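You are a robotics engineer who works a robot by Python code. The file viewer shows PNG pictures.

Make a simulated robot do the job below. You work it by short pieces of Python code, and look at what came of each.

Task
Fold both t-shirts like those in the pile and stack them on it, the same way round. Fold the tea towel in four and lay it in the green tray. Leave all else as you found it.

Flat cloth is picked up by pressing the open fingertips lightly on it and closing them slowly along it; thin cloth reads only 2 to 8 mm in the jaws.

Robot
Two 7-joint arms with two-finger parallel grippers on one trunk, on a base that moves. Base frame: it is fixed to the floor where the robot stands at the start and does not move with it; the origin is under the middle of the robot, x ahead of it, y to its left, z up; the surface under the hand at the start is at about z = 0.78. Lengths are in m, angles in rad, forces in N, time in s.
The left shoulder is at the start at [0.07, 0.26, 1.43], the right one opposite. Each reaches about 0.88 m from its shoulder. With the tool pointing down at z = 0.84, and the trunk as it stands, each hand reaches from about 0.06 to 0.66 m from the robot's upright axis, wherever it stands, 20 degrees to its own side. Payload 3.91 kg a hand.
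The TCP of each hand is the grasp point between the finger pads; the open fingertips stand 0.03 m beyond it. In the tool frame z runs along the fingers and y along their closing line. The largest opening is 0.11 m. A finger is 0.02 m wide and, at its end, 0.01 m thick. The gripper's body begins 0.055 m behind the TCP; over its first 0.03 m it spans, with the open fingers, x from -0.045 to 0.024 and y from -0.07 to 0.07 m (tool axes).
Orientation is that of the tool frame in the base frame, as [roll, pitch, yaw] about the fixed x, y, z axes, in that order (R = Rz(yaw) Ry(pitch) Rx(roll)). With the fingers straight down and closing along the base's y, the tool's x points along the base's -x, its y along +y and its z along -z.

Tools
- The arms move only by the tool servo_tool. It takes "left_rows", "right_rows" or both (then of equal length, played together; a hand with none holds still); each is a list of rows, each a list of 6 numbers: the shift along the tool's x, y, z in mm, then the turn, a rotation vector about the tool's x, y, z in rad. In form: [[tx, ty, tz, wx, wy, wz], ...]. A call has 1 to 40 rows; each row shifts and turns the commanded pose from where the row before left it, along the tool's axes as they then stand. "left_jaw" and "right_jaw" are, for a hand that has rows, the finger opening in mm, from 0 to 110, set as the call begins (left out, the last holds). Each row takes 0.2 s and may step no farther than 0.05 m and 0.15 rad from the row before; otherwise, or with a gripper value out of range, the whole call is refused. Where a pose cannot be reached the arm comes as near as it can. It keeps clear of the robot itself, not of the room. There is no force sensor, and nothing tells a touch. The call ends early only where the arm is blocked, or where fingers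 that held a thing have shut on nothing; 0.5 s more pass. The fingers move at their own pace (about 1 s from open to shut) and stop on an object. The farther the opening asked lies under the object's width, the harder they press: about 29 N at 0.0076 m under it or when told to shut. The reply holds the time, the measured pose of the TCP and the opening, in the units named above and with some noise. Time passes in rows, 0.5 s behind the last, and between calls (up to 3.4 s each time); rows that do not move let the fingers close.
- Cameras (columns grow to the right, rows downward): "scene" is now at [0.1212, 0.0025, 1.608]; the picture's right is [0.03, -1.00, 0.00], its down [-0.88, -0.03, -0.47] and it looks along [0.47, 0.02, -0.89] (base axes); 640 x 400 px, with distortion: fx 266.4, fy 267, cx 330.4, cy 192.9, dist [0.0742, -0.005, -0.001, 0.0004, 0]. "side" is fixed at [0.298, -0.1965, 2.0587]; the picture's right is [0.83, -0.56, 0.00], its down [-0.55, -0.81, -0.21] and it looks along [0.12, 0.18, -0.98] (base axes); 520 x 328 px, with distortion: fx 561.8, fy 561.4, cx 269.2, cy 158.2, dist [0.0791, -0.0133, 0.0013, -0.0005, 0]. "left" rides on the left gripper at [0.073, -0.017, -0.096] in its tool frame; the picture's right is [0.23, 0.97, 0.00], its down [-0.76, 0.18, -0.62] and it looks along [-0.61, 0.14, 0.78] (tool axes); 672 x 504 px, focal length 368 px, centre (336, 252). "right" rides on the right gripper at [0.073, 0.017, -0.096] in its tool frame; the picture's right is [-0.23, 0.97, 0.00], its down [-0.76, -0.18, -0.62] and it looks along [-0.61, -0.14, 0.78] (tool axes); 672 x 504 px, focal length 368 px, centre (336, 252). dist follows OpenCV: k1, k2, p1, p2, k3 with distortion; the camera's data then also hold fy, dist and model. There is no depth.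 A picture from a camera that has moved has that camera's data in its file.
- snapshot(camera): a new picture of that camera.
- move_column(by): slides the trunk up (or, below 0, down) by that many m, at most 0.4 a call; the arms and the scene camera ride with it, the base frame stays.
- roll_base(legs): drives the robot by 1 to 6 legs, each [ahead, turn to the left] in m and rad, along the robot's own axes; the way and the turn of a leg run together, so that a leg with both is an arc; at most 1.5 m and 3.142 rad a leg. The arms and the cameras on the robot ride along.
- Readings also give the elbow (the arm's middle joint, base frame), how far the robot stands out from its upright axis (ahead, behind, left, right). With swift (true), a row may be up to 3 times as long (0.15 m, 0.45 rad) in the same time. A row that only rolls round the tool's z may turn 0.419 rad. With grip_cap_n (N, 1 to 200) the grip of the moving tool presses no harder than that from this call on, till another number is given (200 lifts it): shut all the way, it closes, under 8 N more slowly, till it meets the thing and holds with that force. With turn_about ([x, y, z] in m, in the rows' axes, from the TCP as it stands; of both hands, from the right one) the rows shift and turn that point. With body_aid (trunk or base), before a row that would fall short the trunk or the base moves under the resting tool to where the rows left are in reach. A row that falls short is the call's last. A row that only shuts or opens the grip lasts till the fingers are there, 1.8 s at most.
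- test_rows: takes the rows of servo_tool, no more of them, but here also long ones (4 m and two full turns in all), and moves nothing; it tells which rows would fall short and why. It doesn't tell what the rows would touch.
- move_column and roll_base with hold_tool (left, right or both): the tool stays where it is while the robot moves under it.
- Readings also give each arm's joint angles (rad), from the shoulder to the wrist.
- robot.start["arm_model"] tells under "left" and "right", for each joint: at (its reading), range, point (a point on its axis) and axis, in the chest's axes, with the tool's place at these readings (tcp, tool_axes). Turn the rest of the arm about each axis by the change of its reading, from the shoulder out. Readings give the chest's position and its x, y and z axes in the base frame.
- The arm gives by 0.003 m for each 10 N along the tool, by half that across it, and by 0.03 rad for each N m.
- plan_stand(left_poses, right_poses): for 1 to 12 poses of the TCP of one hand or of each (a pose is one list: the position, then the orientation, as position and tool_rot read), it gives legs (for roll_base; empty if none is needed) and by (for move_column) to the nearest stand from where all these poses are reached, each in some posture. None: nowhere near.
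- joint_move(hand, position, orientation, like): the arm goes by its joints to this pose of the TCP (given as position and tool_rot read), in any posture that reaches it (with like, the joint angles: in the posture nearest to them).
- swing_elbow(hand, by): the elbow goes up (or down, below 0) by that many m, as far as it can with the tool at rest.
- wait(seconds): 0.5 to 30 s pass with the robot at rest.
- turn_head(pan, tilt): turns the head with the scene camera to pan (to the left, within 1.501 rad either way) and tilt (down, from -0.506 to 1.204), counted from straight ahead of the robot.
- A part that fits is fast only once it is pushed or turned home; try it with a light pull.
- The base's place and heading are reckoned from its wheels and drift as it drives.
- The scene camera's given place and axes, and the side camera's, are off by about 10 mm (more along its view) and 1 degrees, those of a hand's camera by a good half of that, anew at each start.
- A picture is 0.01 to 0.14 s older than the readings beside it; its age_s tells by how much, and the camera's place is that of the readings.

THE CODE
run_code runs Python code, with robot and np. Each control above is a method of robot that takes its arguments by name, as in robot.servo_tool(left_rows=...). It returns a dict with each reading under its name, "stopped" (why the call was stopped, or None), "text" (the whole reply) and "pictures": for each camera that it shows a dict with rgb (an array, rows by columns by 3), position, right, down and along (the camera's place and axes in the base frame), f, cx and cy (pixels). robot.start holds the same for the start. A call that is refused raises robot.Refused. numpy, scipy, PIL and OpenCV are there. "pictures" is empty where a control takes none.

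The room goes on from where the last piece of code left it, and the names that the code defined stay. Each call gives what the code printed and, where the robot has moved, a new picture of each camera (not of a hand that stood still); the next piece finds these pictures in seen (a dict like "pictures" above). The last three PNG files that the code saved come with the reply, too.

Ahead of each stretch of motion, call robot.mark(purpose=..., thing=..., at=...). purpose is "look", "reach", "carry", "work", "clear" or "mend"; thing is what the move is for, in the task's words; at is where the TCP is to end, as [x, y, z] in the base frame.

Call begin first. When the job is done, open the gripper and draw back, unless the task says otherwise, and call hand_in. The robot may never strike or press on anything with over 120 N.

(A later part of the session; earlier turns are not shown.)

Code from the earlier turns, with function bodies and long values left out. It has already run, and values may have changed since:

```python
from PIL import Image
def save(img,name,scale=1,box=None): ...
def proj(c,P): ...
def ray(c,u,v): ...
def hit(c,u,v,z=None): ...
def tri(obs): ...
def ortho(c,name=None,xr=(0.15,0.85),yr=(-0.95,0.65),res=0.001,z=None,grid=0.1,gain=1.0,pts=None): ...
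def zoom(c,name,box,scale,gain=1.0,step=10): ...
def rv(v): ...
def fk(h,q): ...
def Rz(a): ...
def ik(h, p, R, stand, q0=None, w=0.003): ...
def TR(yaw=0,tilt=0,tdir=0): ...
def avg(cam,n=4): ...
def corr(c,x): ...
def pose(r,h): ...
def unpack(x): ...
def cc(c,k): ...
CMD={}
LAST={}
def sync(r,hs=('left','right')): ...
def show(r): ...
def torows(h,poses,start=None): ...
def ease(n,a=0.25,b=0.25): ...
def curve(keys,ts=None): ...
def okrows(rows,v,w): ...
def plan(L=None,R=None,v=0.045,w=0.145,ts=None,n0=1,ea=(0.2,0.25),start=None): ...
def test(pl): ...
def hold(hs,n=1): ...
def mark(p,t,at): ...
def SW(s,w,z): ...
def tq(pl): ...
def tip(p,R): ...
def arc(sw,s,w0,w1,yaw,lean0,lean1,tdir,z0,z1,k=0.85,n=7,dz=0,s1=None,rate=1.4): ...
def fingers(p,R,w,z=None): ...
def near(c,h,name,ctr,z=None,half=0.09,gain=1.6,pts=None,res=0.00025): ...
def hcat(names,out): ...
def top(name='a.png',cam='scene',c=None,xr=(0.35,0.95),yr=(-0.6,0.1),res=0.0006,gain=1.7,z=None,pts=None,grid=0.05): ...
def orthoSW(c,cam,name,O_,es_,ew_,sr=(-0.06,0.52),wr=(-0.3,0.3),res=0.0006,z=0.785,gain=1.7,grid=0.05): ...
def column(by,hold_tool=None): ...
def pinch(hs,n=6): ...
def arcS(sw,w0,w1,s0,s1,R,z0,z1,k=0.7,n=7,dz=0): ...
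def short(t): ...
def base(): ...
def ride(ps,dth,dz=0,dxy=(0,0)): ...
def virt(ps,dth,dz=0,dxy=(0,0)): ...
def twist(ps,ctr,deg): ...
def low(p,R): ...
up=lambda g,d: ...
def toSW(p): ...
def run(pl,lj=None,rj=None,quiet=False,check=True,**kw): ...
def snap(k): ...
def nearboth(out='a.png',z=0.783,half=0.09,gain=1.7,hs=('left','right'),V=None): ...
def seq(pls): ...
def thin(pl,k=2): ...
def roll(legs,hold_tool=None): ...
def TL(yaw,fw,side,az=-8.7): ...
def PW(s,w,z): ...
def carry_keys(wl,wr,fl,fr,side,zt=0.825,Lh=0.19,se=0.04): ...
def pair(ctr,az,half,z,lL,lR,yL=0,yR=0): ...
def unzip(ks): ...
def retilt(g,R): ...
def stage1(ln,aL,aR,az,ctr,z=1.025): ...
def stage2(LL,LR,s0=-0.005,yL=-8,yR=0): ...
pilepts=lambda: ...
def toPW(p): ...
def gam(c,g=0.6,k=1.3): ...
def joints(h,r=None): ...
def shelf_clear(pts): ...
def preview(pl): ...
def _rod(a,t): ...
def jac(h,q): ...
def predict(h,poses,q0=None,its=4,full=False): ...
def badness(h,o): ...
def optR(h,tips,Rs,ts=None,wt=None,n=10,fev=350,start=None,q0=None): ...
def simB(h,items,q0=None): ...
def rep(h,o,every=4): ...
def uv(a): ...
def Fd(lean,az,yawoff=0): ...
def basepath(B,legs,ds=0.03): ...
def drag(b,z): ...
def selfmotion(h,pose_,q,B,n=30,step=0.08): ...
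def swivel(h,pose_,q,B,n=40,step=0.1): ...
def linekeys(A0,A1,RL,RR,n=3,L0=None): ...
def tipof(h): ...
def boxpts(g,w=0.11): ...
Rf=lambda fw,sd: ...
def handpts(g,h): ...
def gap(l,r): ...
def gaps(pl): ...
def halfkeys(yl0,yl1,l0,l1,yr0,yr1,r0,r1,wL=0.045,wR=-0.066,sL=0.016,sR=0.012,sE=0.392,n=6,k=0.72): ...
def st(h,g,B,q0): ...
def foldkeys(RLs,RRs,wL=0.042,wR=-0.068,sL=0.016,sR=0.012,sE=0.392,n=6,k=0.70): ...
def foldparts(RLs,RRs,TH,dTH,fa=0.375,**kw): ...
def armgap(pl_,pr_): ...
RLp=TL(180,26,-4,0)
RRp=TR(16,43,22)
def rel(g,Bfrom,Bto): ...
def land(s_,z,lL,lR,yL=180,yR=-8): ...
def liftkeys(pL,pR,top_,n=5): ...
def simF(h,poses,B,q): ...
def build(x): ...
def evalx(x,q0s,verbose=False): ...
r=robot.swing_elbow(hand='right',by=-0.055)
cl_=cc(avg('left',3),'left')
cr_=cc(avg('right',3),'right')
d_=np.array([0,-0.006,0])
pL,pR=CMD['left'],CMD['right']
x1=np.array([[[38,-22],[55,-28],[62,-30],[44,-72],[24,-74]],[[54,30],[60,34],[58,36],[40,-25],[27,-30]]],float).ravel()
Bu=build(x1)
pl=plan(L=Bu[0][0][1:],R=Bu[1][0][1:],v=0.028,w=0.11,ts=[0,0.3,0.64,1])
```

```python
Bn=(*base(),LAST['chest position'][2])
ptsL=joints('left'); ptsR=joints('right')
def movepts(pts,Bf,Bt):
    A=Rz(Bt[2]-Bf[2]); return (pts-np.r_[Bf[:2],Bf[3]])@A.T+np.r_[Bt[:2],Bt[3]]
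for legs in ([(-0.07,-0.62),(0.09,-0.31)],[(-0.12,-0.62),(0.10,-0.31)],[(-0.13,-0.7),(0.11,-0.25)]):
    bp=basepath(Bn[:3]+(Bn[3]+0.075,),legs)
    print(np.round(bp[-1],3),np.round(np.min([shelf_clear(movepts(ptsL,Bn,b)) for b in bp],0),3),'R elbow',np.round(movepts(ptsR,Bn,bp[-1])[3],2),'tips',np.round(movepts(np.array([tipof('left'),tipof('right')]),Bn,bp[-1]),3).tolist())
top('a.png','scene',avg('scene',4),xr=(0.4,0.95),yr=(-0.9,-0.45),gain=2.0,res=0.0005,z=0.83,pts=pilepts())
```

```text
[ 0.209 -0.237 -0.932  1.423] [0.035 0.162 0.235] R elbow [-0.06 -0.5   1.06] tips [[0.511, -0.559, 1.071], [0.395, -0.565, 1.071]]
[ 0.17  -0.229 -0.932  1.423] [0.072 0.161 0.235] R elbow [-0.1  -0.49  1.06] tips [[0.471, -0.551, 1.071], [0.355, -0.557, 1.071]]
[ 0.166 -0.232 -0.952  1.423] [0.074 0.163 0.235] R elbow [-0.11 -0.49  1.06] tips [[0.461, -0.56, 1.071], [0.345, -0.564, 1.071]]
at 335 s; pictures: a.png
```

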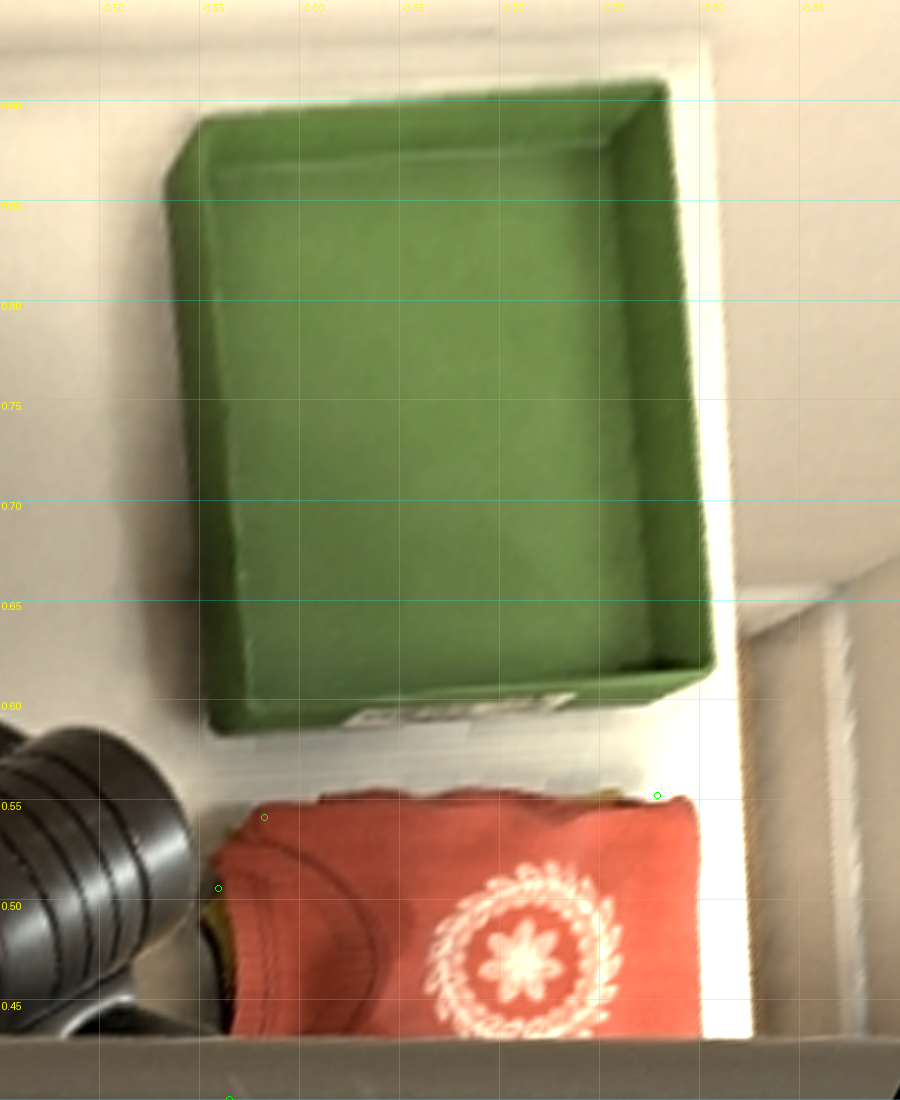

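```python
mark('carry','teal t-shirt',PW(0.198,0.058,0.89))
column(0.079); roll([(-0.105,-0.62),(0.105,-0.31)])
a=avg('scene',4)
top('a.png','scene',a,xr=(0.25,0.7),yr=(-0.9,-0.4),gain=2.0,res=0.0005,z=0.83,pts=pilepts())
print(tipof('left'),tipof('right'),toPW(tipof('left')),toPW(tipof('right')))
```

```text
t 336.7 stopped None base [0.2109, -0.1952, -0.002] chest z 1.427
  left [ 0.6265 -0.1322  1.0885] w 0.0068 err [ 0.1  0.4 -0.6] [0.004 0.001 0.001] elbow [0.349, 0.2001, 1.079] q [ 0.16  0.44 -1.13  2.31  0.68 -1.01 -1.62]
  right [ 0.5642 -0.2566  1.0902] w 0.0078 err [-0.3  0.8 -0.7] [-0.001 -0.001 -0.003] elbow [0.266, -0.571, 1.065] q [-0.09  0.37 -0.96  2.45  0.52 -1.08 -0.37]
t 340.3 stopped None base [0.1841, -0.2396, -0.954] chest z 1.4269
  left [ 0.477  -0.5406  1.0882] w 0.0066 err [0. 0. 0.] [0. 0. 0.] elbow [0.586, -0.121, 1.079] q [ 0.16  0.44 -1.13  2.32  0.68 -1.01 -1.62]
  right [ 0.3389 -0.5622  1.0905] w 0.0075 err [0. 0. 0.] [0. 0. 0.] elbow [-0.09, -0.501, 1.065] q [-0.09  0.37 -0.96  2.45  0.52 -1.09 -0.37]
[ 0.4795 -0.5669  1.074 ] [ 0.363  -0.5703  1.0746] [0.006 0.026 1.074] [ 0.003 -0.09   1.075]
at 341 s; pictures: scene, right, left, side, a.png
```

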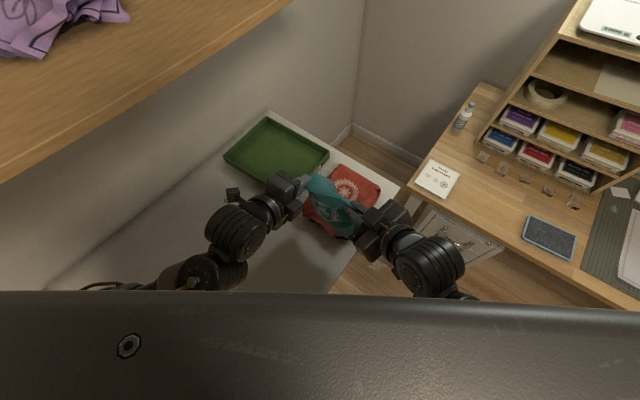

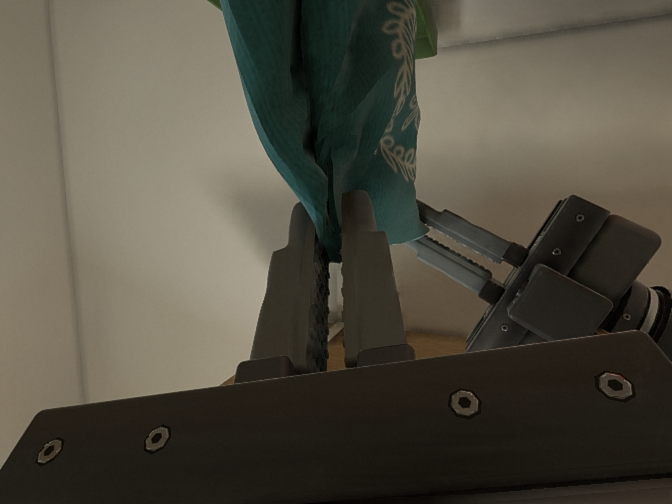

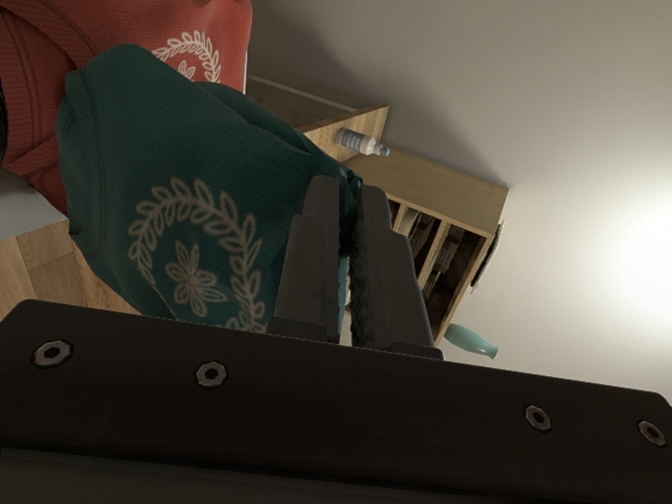

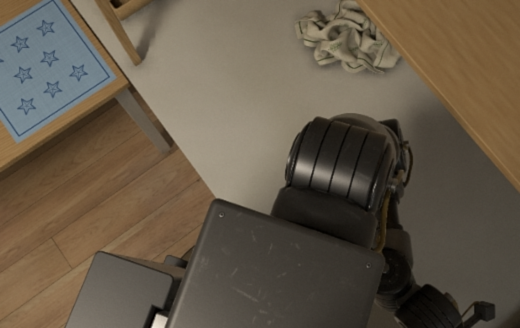

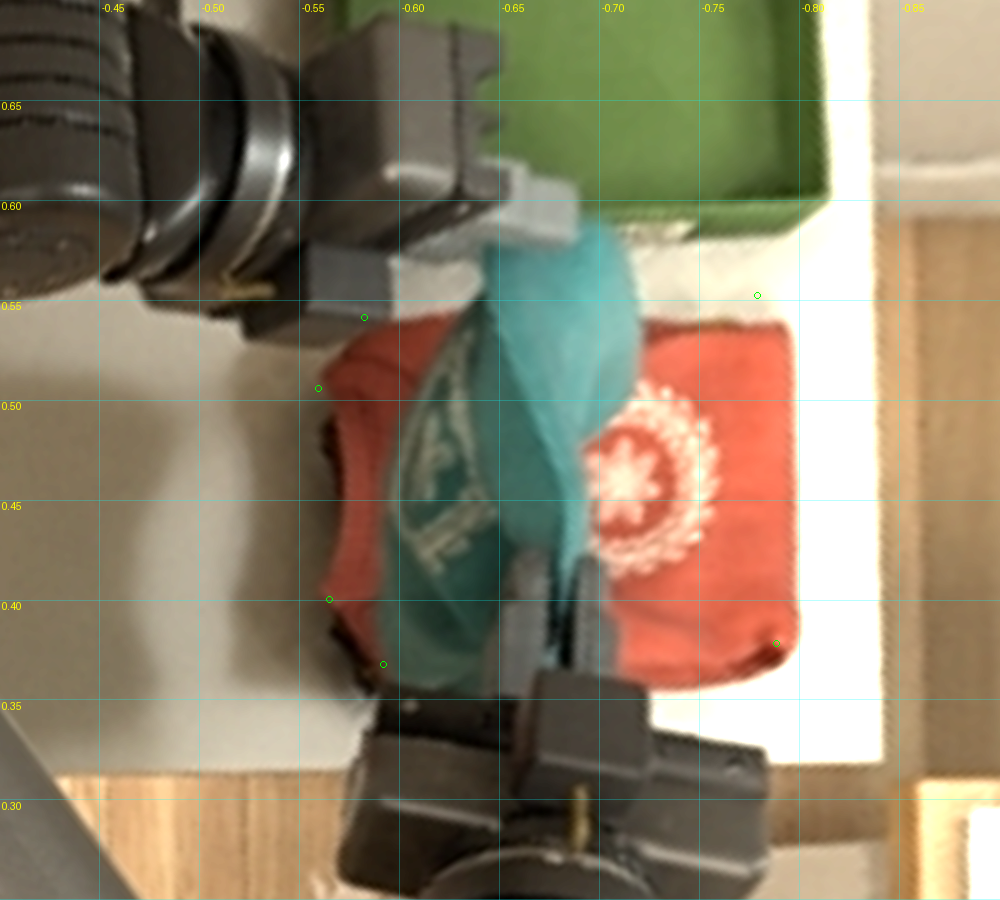

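```python
PO=np.array([0.450,-0.561]); ps=np.array([0.02,-0.9998]); pw=np.array([0.9998,0.02])
cl_=cc(avg('left',3),'left'); ca=cc(a,'scene')
for nm,(u,v) in dict(tipFar=(71,76),tipNear=(70,233),shFar=(130,45),print=(187,280)).items():
    d=ray(cl_,u,v); print(nm,[np.round(toPW(cl_['position']+d*((y-cl_['position'][1])/d[1])),3).tolist() for y in(-0.555,-0.57,-0.585)])
zoom(gam(ca,0.8,1.5),'a.png',(290,155,390,245),10,step=10)
print(tri([(cl_,187,280),(ca,329,213)]))
Bn=(*base(),LAST['chest position'][2])
```

```text
tipFar [[-0.005, 0.038, 0.933], [0.01, 0.031, 0.908], [0.024, 0.024, 0.883]]
tipNear [[-0.007, -0.06, 0.905], [0.007, -0.081, 0.876], [0.022, -0.101, 0.848]]
shFar [[-0.005, 0.06, 0.974], [0.01, 0.056, 0.954], [0.025, 0.051, 0.935]]
print [[-0.007, -0.045, 1.002], [0.008, -0.063, 0.986], [0.022, -0.081, 0.971]]
(array([ 0.4059, -0.5554,  1.0024]), [0.0007652043724423729, 0.0007652043724425238])
at 343 s; pictures: a.png
```

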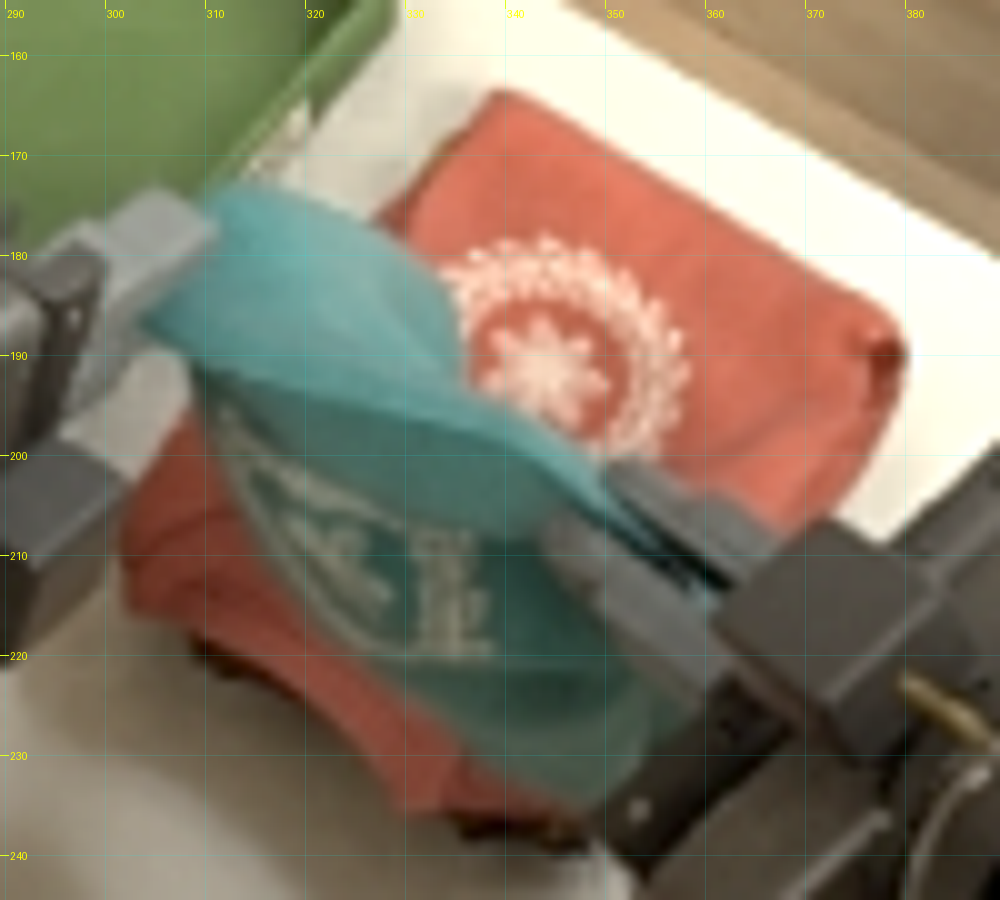

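```python
az_=np.degrees(np.arctan2(pw[1],pw[0]))
def land(s_,z,lL,lR,w=0.002,yL=180,yR=-6): return pair(PW(s_,w,0),az_,0.058,z,lL,lR,yL,yR)
Kl=[land(0.006,1.045,(54,-80),(52,-20)),land(0.035,1.012,(48,-76),(46,-22)),land(0.12,0.952,(38,-74),(38,-25)),land(0.177,0.897,(28,-74),(30,-28)),land(0.199,0.866,(23,-74),(26,-30))]
Lk,Rk=unzip(Kl)
pl=plan(L=Lk,R=Rk,v=0.024,w=0.1,ts=[0,0.2,0.34,0.62,0.85,1]); print(len(pl['left']),gaps(pl)); preview(pl)
mark('carry','teal t-shirt',Lk[-1][0]); run(pl)
a=avg('scene',4)
top('a.png','scene',a,xr=(0.25,0.7),yr=(-0.9,-0.4),gain=2.0,res=0.0005,z=0.845,pts=pilepts())
Image.fromarray(np.hstack([gam(snap('left'),0.8,1.5)['rgb'][:380],gam(snap('right'),0.8,1.5)['rgb'][:380]])).save('b.png')
```

```text
22 [0.09  0.089 0.087 0.083 0.079 0.073 0.066 0.06  0.058 0.057 0.056 0.055 0.054 0.052 0.05  0.047 0.045 0.044 0.043 0.042 0.042 0.042]
  left q [ 0.54 -0.2  -0.6   0.93 -0.08 -1.1  -1.45] elbow [ 0.48 -0.37  1.13] clear shelf/rack/table [0.042 0.482 0.229] q6 min -1.26
  right q [ 0.3   0.19 -0.44  1.48 -0.69 -1.11  0.28] elbow [ 0.04 -0.59  1.08] clear shelf/rack/table [0.345 0.812 0.21 ] q6 min -1.25
t 348.0 stopped None base [0.1841, -0.2396, -0.954] chest z 1.4268
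  left [ 0.5097 -0.7462  0.8947] w 0.0066 err [-1.   1.3  1.1] [-0.007 -0.003  0.001] elbow [0.483, -0.367, 1.124] q [ 0.54 -0.2  -0.6   0.94 -0.07 -1.1  -1.46]
  right [ 0.3865 -0.7535  0.8944] w 0.0075 err [-0.1  1.   1.4] [-0.    -0.006  0.002] elbow [0.044, -0.584, 1.075] q [ 0.28  0.17 -0.4   1.48 -0.68 -1.12  0.23]
at 349 s; pictures: scene, right, left, side, a.png, b.png
```

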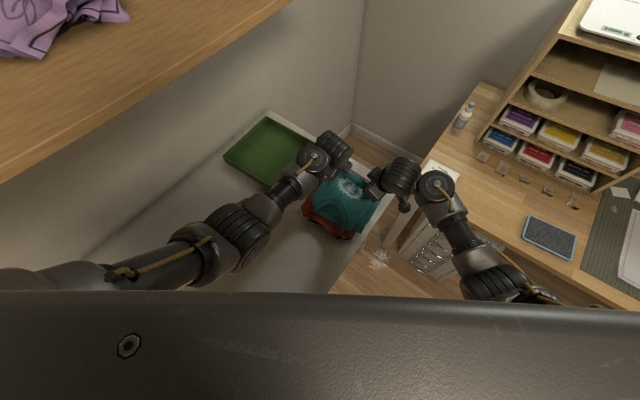

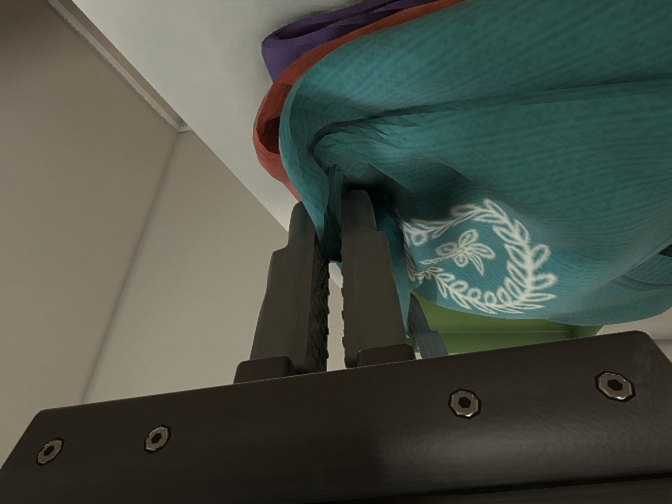

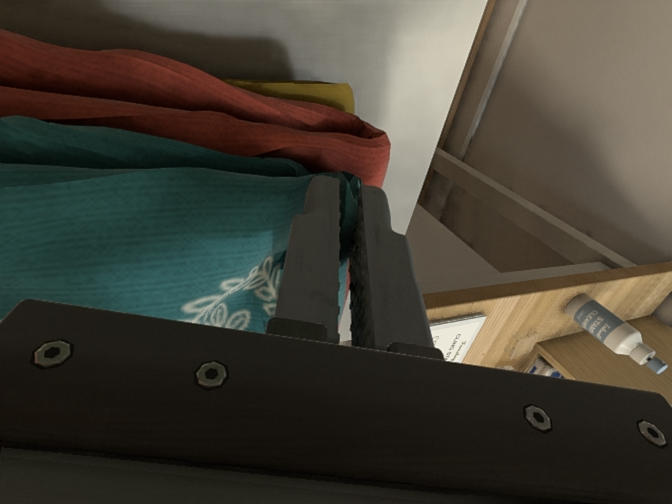

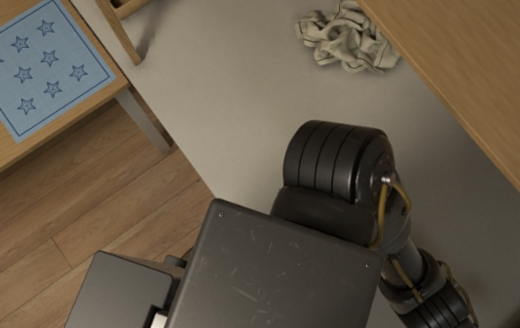

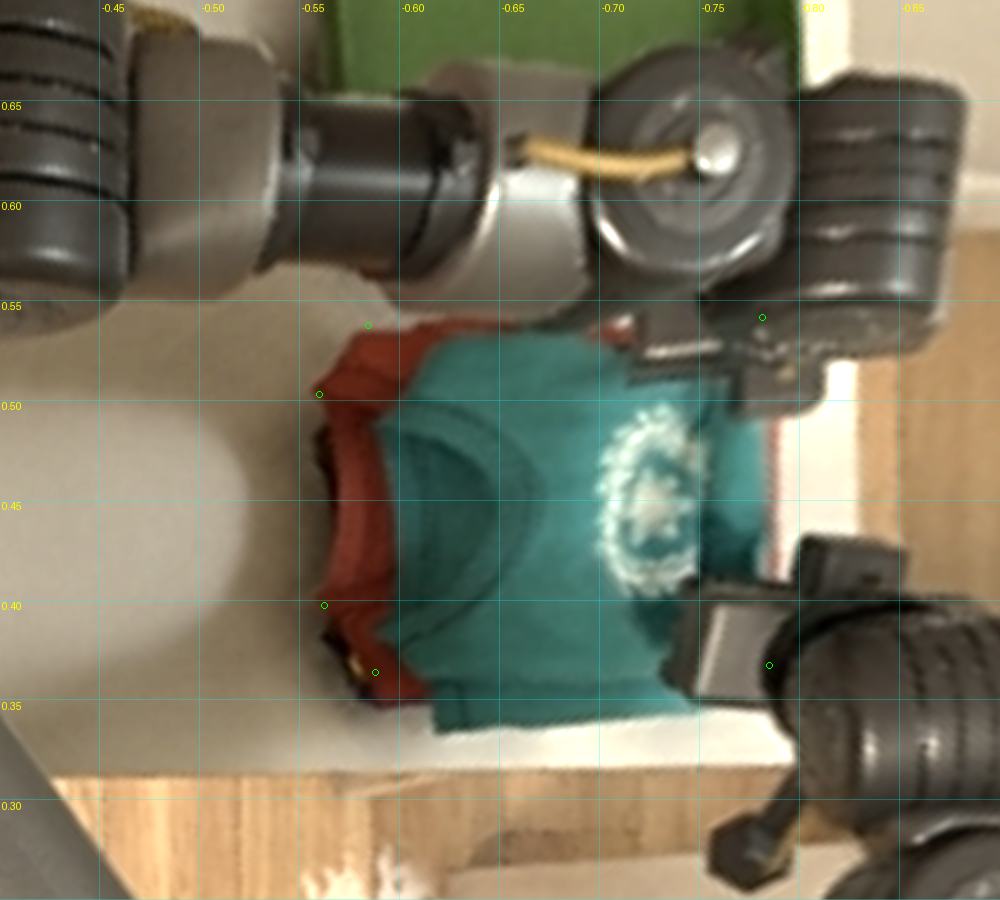

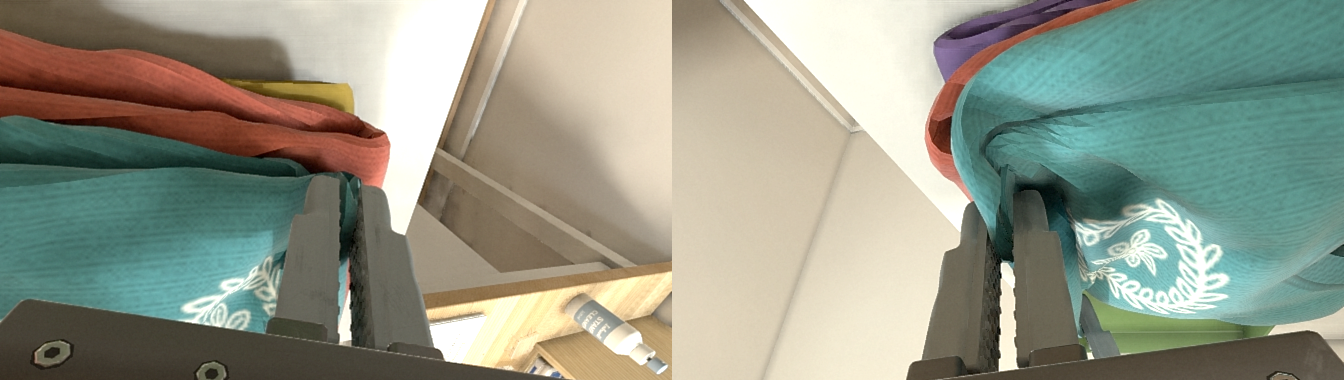

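```python
Kl=[land(0.202,0.868,(23,-74),(26,-30)),land(0.222,0.882,(25,-74),(27,-30)),land(0.222,0.915,(28,-74),(29,-30)),pair(PW(0.19,0.0,0),az_,0.11,0.945,(36,-80),(34,-30),180,-6)]
Lk,Rk=unzip(Kl)
pl=plan(L=Lk,R=Rk,v=0.03,ts=[0,0.28,0.52,0.72,1],n0=11); print(len(pl['left']),gaps(pl)); preview(pl)
mark('clear','teal t-shirt',Lk[-1][0]); run(pl,lj=36,rj=36,grip_cap_n=200)
a=avg('scene',4)
top('a.png','scene',a,xr=(0.25,0.7),yr=(-0.9,-0.4),gain=2.0,res=0.0005,z=0.855,pts=pilepts())
Image.fromarray(np.hstack([gam(snap('left'),0.8,1.5)['rgb'][:380],gam(snap('right'),0.8,1.5)['rgb'][:380]])).save('b.png')
```

```text
11 [0.042 0.042 0.042 0.042 0.042 0.042 0.043 0.06  0.107 0.143 0.156]
  left q [ 0.42 -0.09 -0.43  1.35 -0.21 -1.13 -1.49] elbow [ 0.5  -0.32  1.09] clear shelf/rack/table [0.092 0.494 0.234] q6 min -1.14
  right q [ 0.13  0.13 -0.05  1.86 -1.13 -1.2   0.41] elbow [ 0.02 -0.54  1.06] clear shelf/rack/table [0.332 0.828 0.219] q6 min -1.21
t 356.3 stopped None base [0.1841, -0.2396, -0.954] chest z 1.4268
  left [ 0.5598 -0.7307  0.9702] w 0.0355 err [-0.9  0.7  0.9] [ 0.001 -0.003  0.002] elbow [0.505, -0.314, 1.095] q [ 0.42 -0.08 -0.45  1.36 -0.22 -1.13 -1.46]
  right [ 0.3288 -0.744   0.9709] w 0.0366 err [-0.5  0.8  1. ] [-0.001  0.002  0.002] elbow [0.019, -0.538, 1.059] q [ 0.13  0.13 -0.05  1.87 -1.16 -1.21  0.43]
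at 356 s; pictures: scene, right, left, side, a.png, b.png
```

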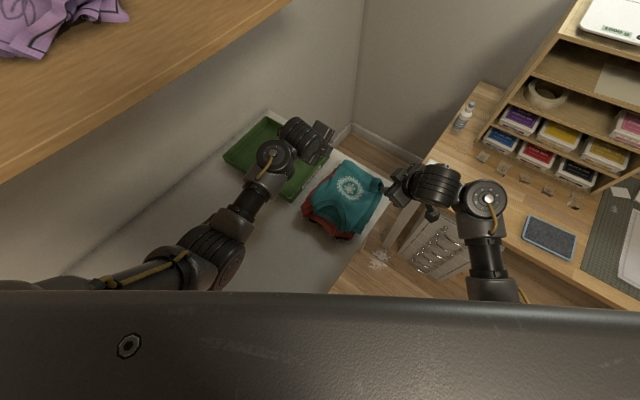

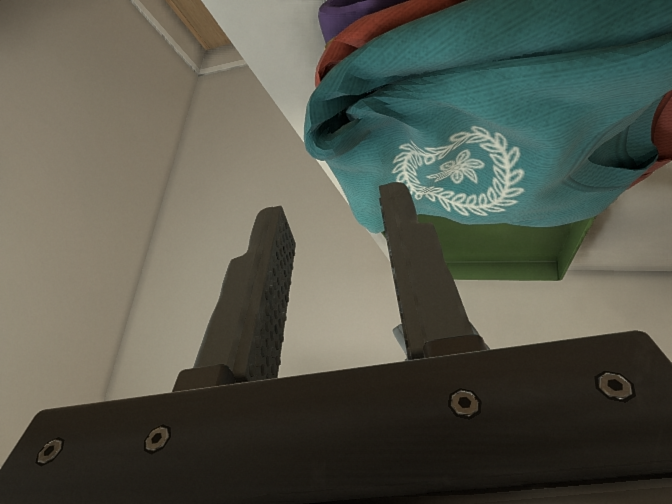

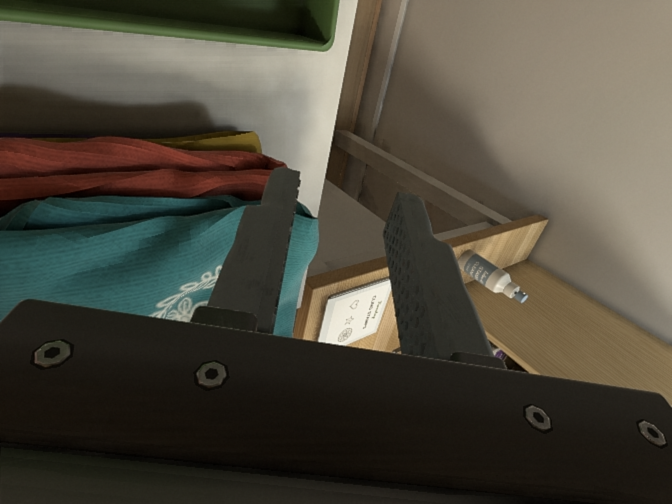

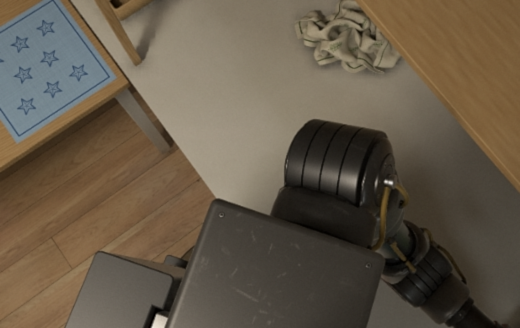

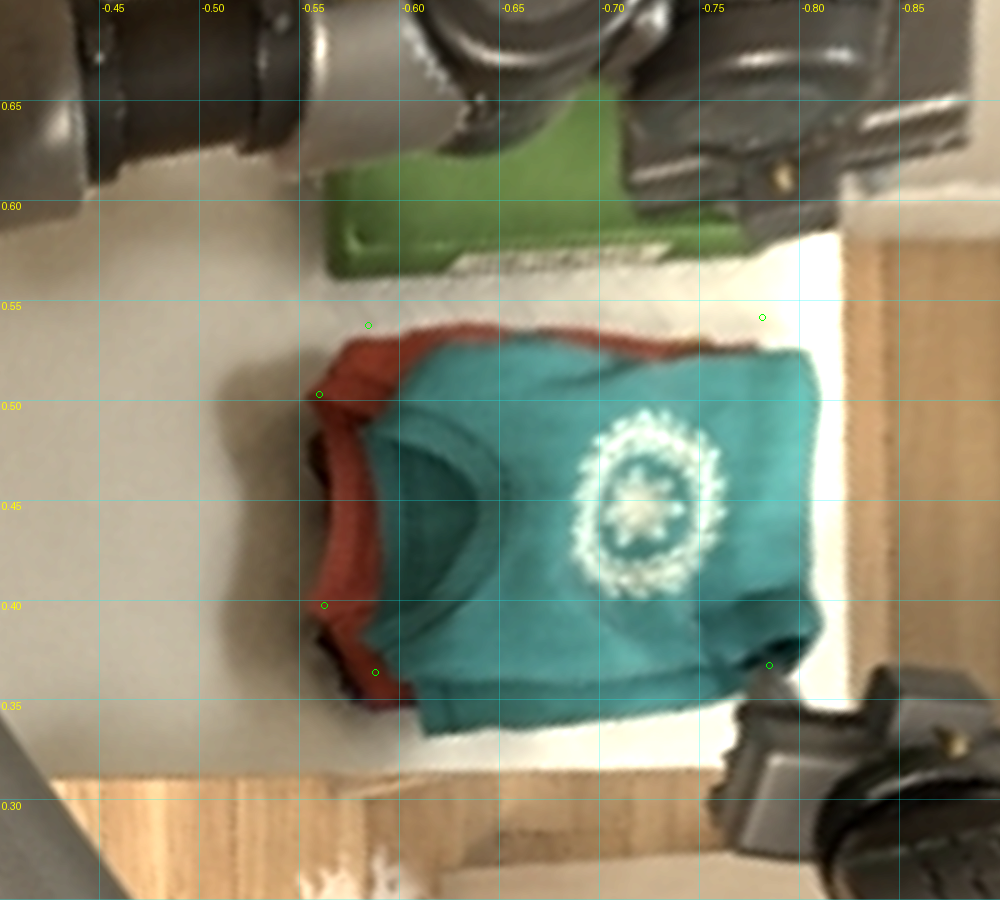

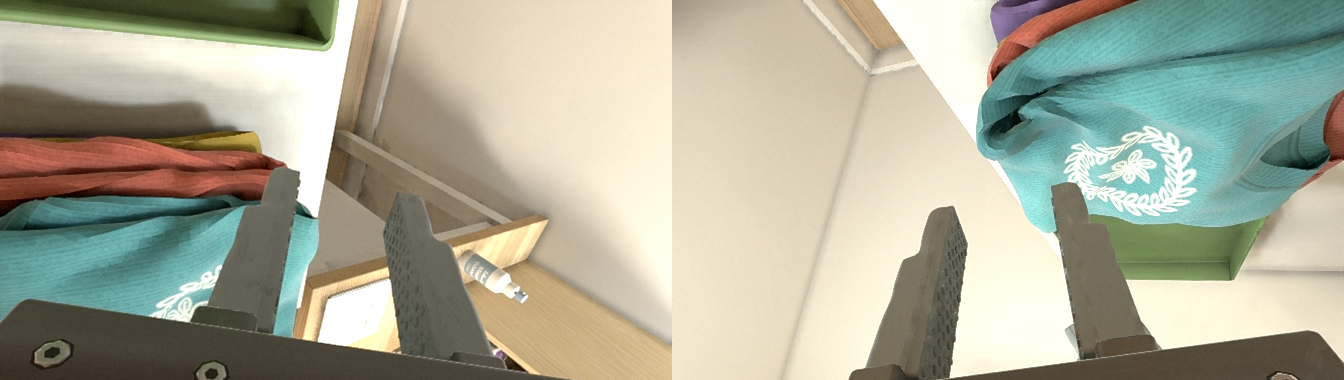

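```python
Rp=TR(0,4,-60)
Rk=[tip([0.305,-0.69,0.89],TR(-2,14,-45)),tip([0.310,-0.667,0.835],Rp),tip([0.322,-0.665,0.824],Rp),tip([0.347,-0.665,0.826],Rp)]
pl=plan(R=Rk,v=0.03,ts=[0,0.3,0.58,0.72,1],n0=13); preview(pl)
mark('work','teal t-shirt',Rk[-1][0]); run(pl,rj=84)
a=avg('scene',4)
top('a.png','scene',a,xr=(0.25,0.7),yr=(-0.9,-0.4),gain=2.0,res=0.0005,z=0.855,pts=pilepts())
Image.fromarray(np.hstack([gam(snap('left'),0.8,1.5)['rgb'][:380],gam(snap('right'),0.8,1.5)['rgb'][:380]])).save('b.png')
```

```text
right q [ 0.24 -0.01 -0.26  1.39 -1.13 -1.54  0.44] elbow [ 0.09 -0.54  1.07] clear shelf/rack/table [0.34  0.82  0.204] q6 min -1.67
t 359.9 stopped None base [0.1841, -0.2396, -0.954] chest z 1.427
  left [ 0.5597 -0.7305  0.9704] w 0.0355 err [-1.   0.9  1.1] [ 0.001 -0.003  0.002] elbow [0.505, -0.314, 1.095] q [ 0.42 -0.08 -0.45  1.36 -0.22 -1.13 -1.46]
  right [ 0.3454 -0.6617  0.8569] w 0.0842 err [-0.6  1.5  1. ] [-0.006  0.002  0.002] elbow [0.08, -0.516, 1.061] q [ 0.18 -0.02 -0.28  1.46 -0.84 -1.57  0.17]
at 360 s; pictures: scene, right, side, a.png, b.png
```

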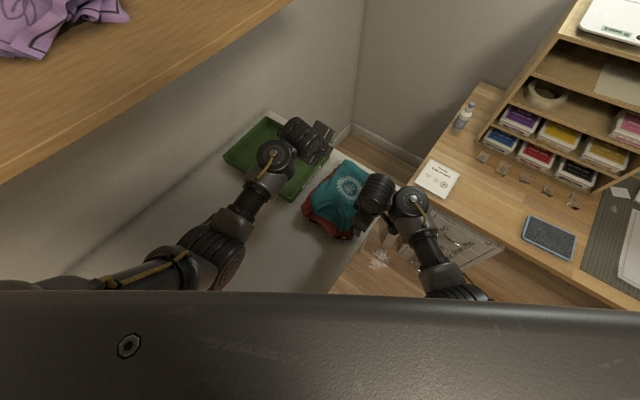

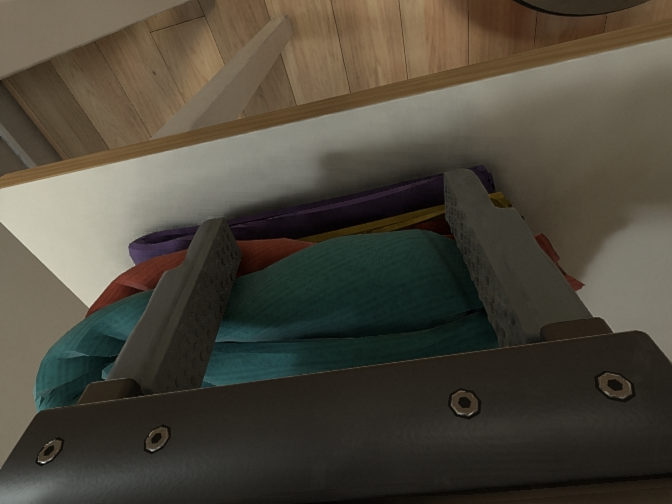

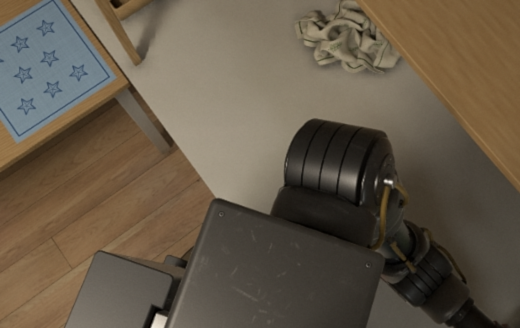

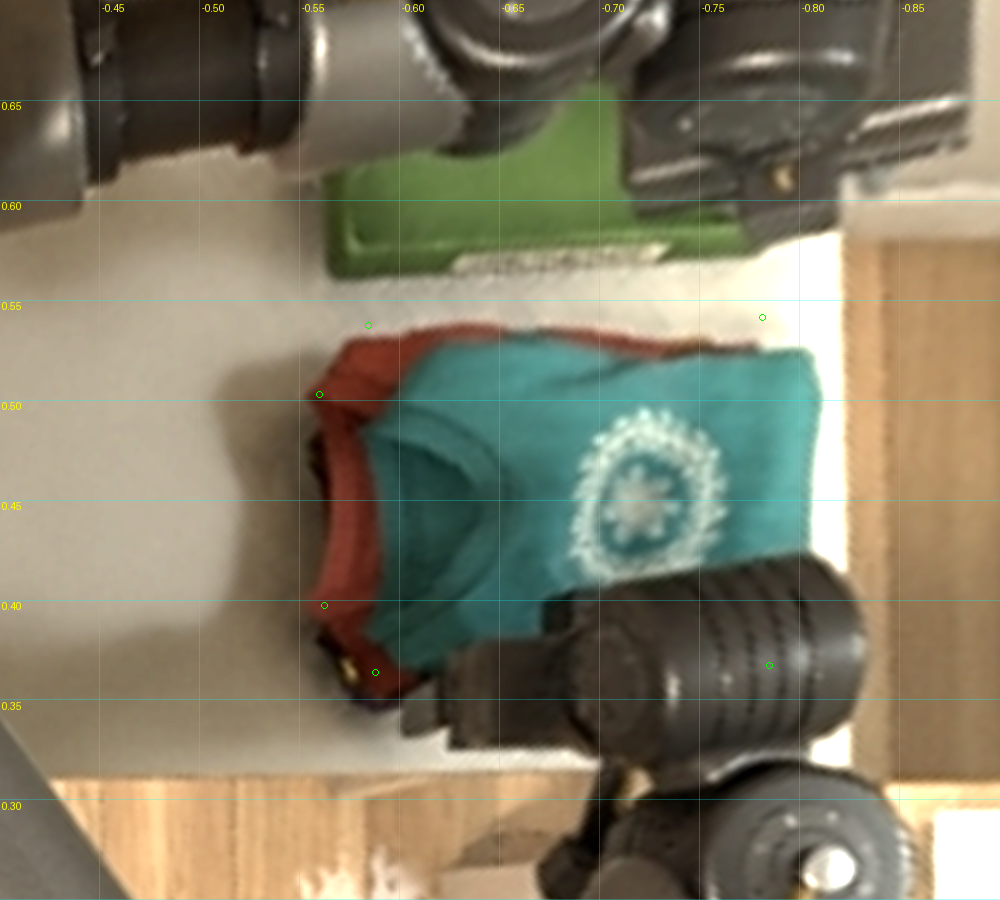

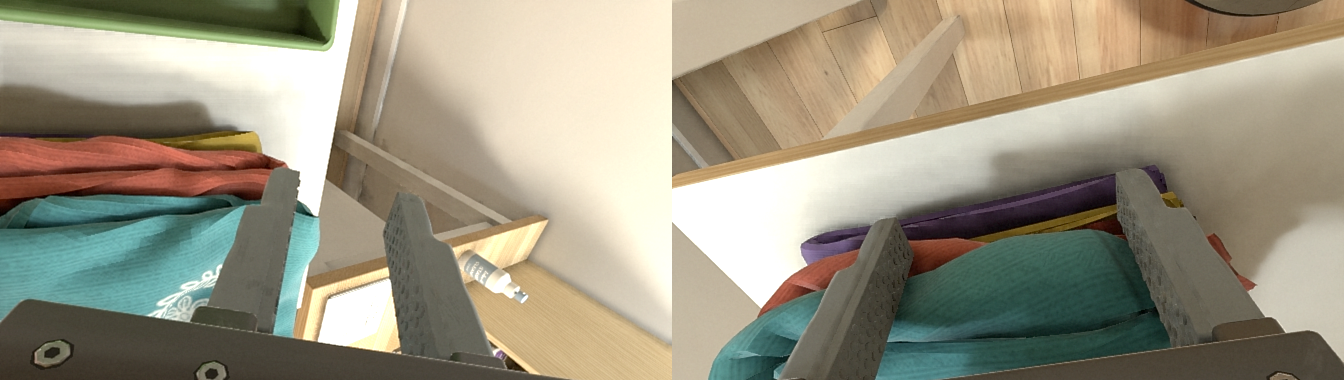

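```python
pl=plan(R=[tip([0.357,-0.667,0.833],Rp)],v=0.008); run(pl,quiet=True)
Rk=[tip([0.325,-0.667,0.838],Rp),tip([0.30,-0.675,0.885],TR(-8,14,-50)),tip([0.27,-0.69,0.94],TR(-25,30,-50))]
Lk=[CMD['left'],tip([0.575,-0.70,0.95],TR(176,36,-78)),tip([0.60,-0.58,0.96],TR(165,38,-68))]
pl=plan(L=Lk,R=Rk,v=0.04,ts=[0,0.25,0.55,1]); preview(pl)
mark('clear','teal t-shirt',Rk[-1][0]); run(pl,rj=40)
a=avg('scene',4)
top('a.png','scene',a,xr=(0.25,0.7),yr=(-0.9,-0.4),gain=2.0,res=0.0005,z=0.855,pts=pilepts())
b=avg('side',10); zoom(gam(b,0.9,1.7),'b.png',(285,0,415,85),11,step=10)
```

```text
left q [ 0.12  0.26 -0.46  1.94 -0.34 -1.27 -1.55] elbow [ 0.55 -0.15  1.06] clear shelf/rack/table [0.074 0.494 0.223] q6 min -1.27
  right q [-0.08  0.29 -0.3   2.14 -0.75 -1.43  0.65] elbow [-0.07 -0.5   1.06] clear shelf/rack/table [0.331 0.828 0.207] q6 min -1.63
t 363.0 stopped None base [0.1841, -0.2396, -0.954] chest z 1.4269
  left [ 0.5924 -0.5622  0.9845] w 0.0355 err [-0.7  0.7  0.9] [-0.004 -0.002 -0.002] elbow [0.55, -0.153, 1.065] q [ 0.13  0.27 -0.48  1.95 -0.34 -1.26 -1.53]
  right [ 0.2602 -0.6778  0.9676] w 0.0401 err [-0.2  0.7  1.6] [-0.003  0.001 -0.003] elbow [-0.067, -0.502, 1.06] q [-0.08  0.28 -0.29  2.15 -0.77 -1.44  0.66]
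at 363 s; pictures: scene, right, left, side, a.png, b.png
```

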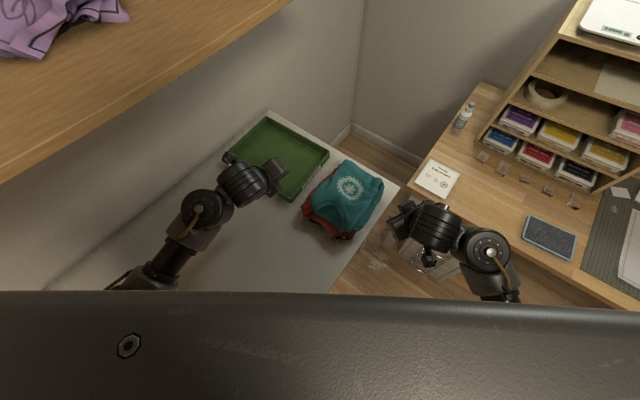

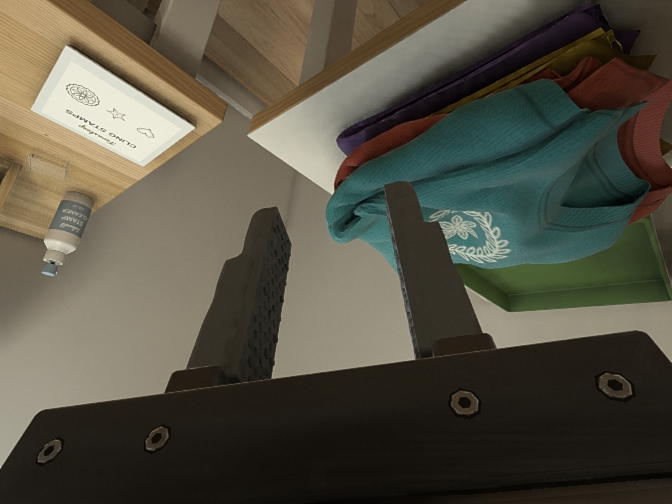

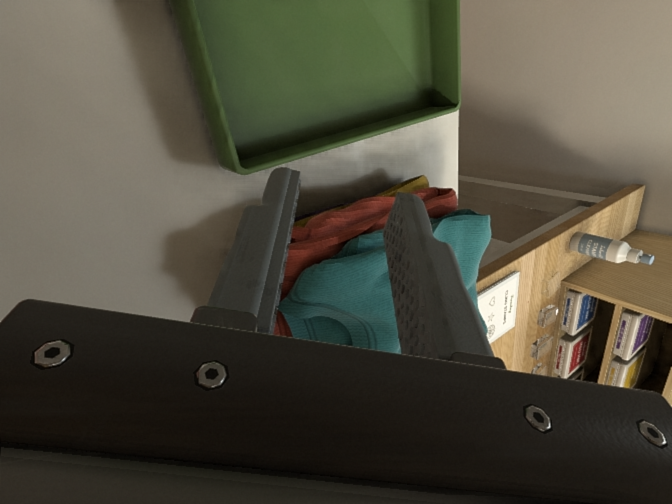

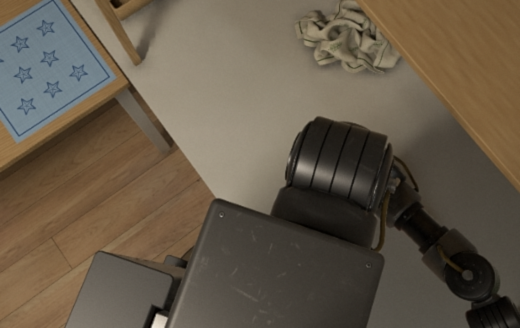

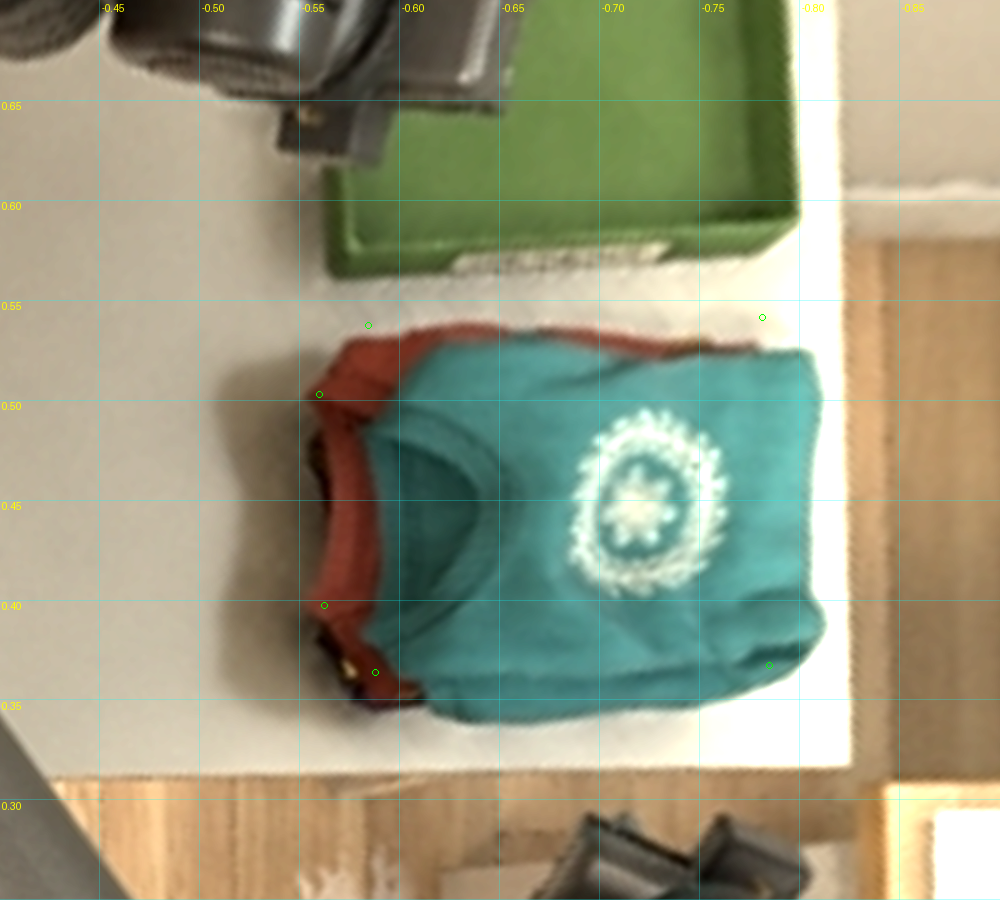

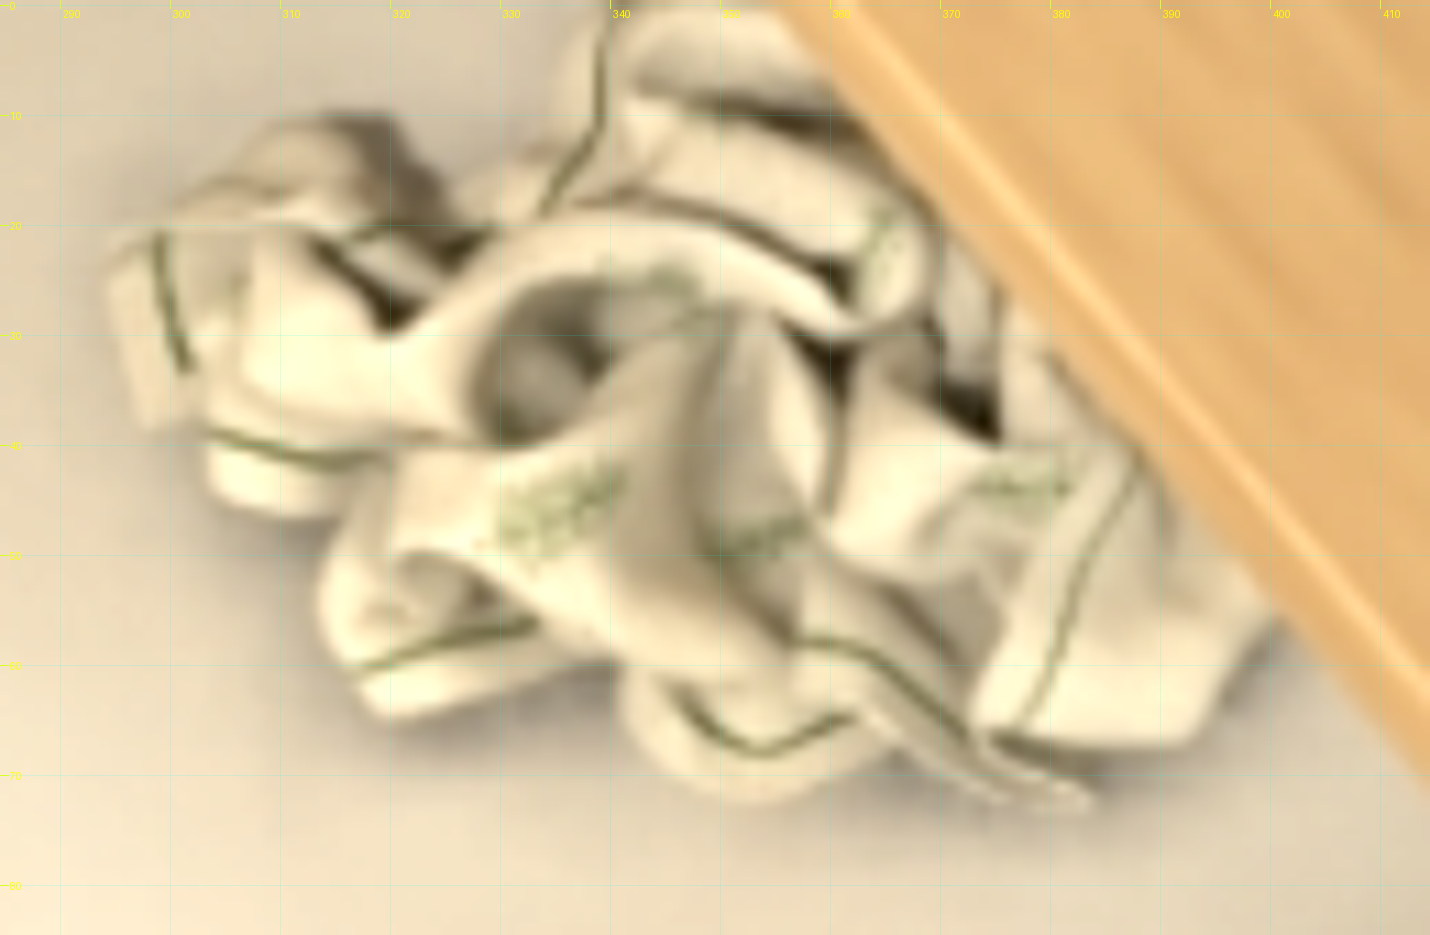

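```python
Dn=avg('side',6); Sn=avg('scene',4)
Image.fromarray(Dn['rgb']).resize((1300,820),Image.BICUBIC).save('a.png')
Image.fromarray(Sn['rgb']).resize((1280,800),Image.BICUBIC).save('b.png')
zoom(Dn,'c.png',(270,0,410,120),8,1.0,10)
```

```text
at 363 s; pictures: a.png, b.png, c.png
```

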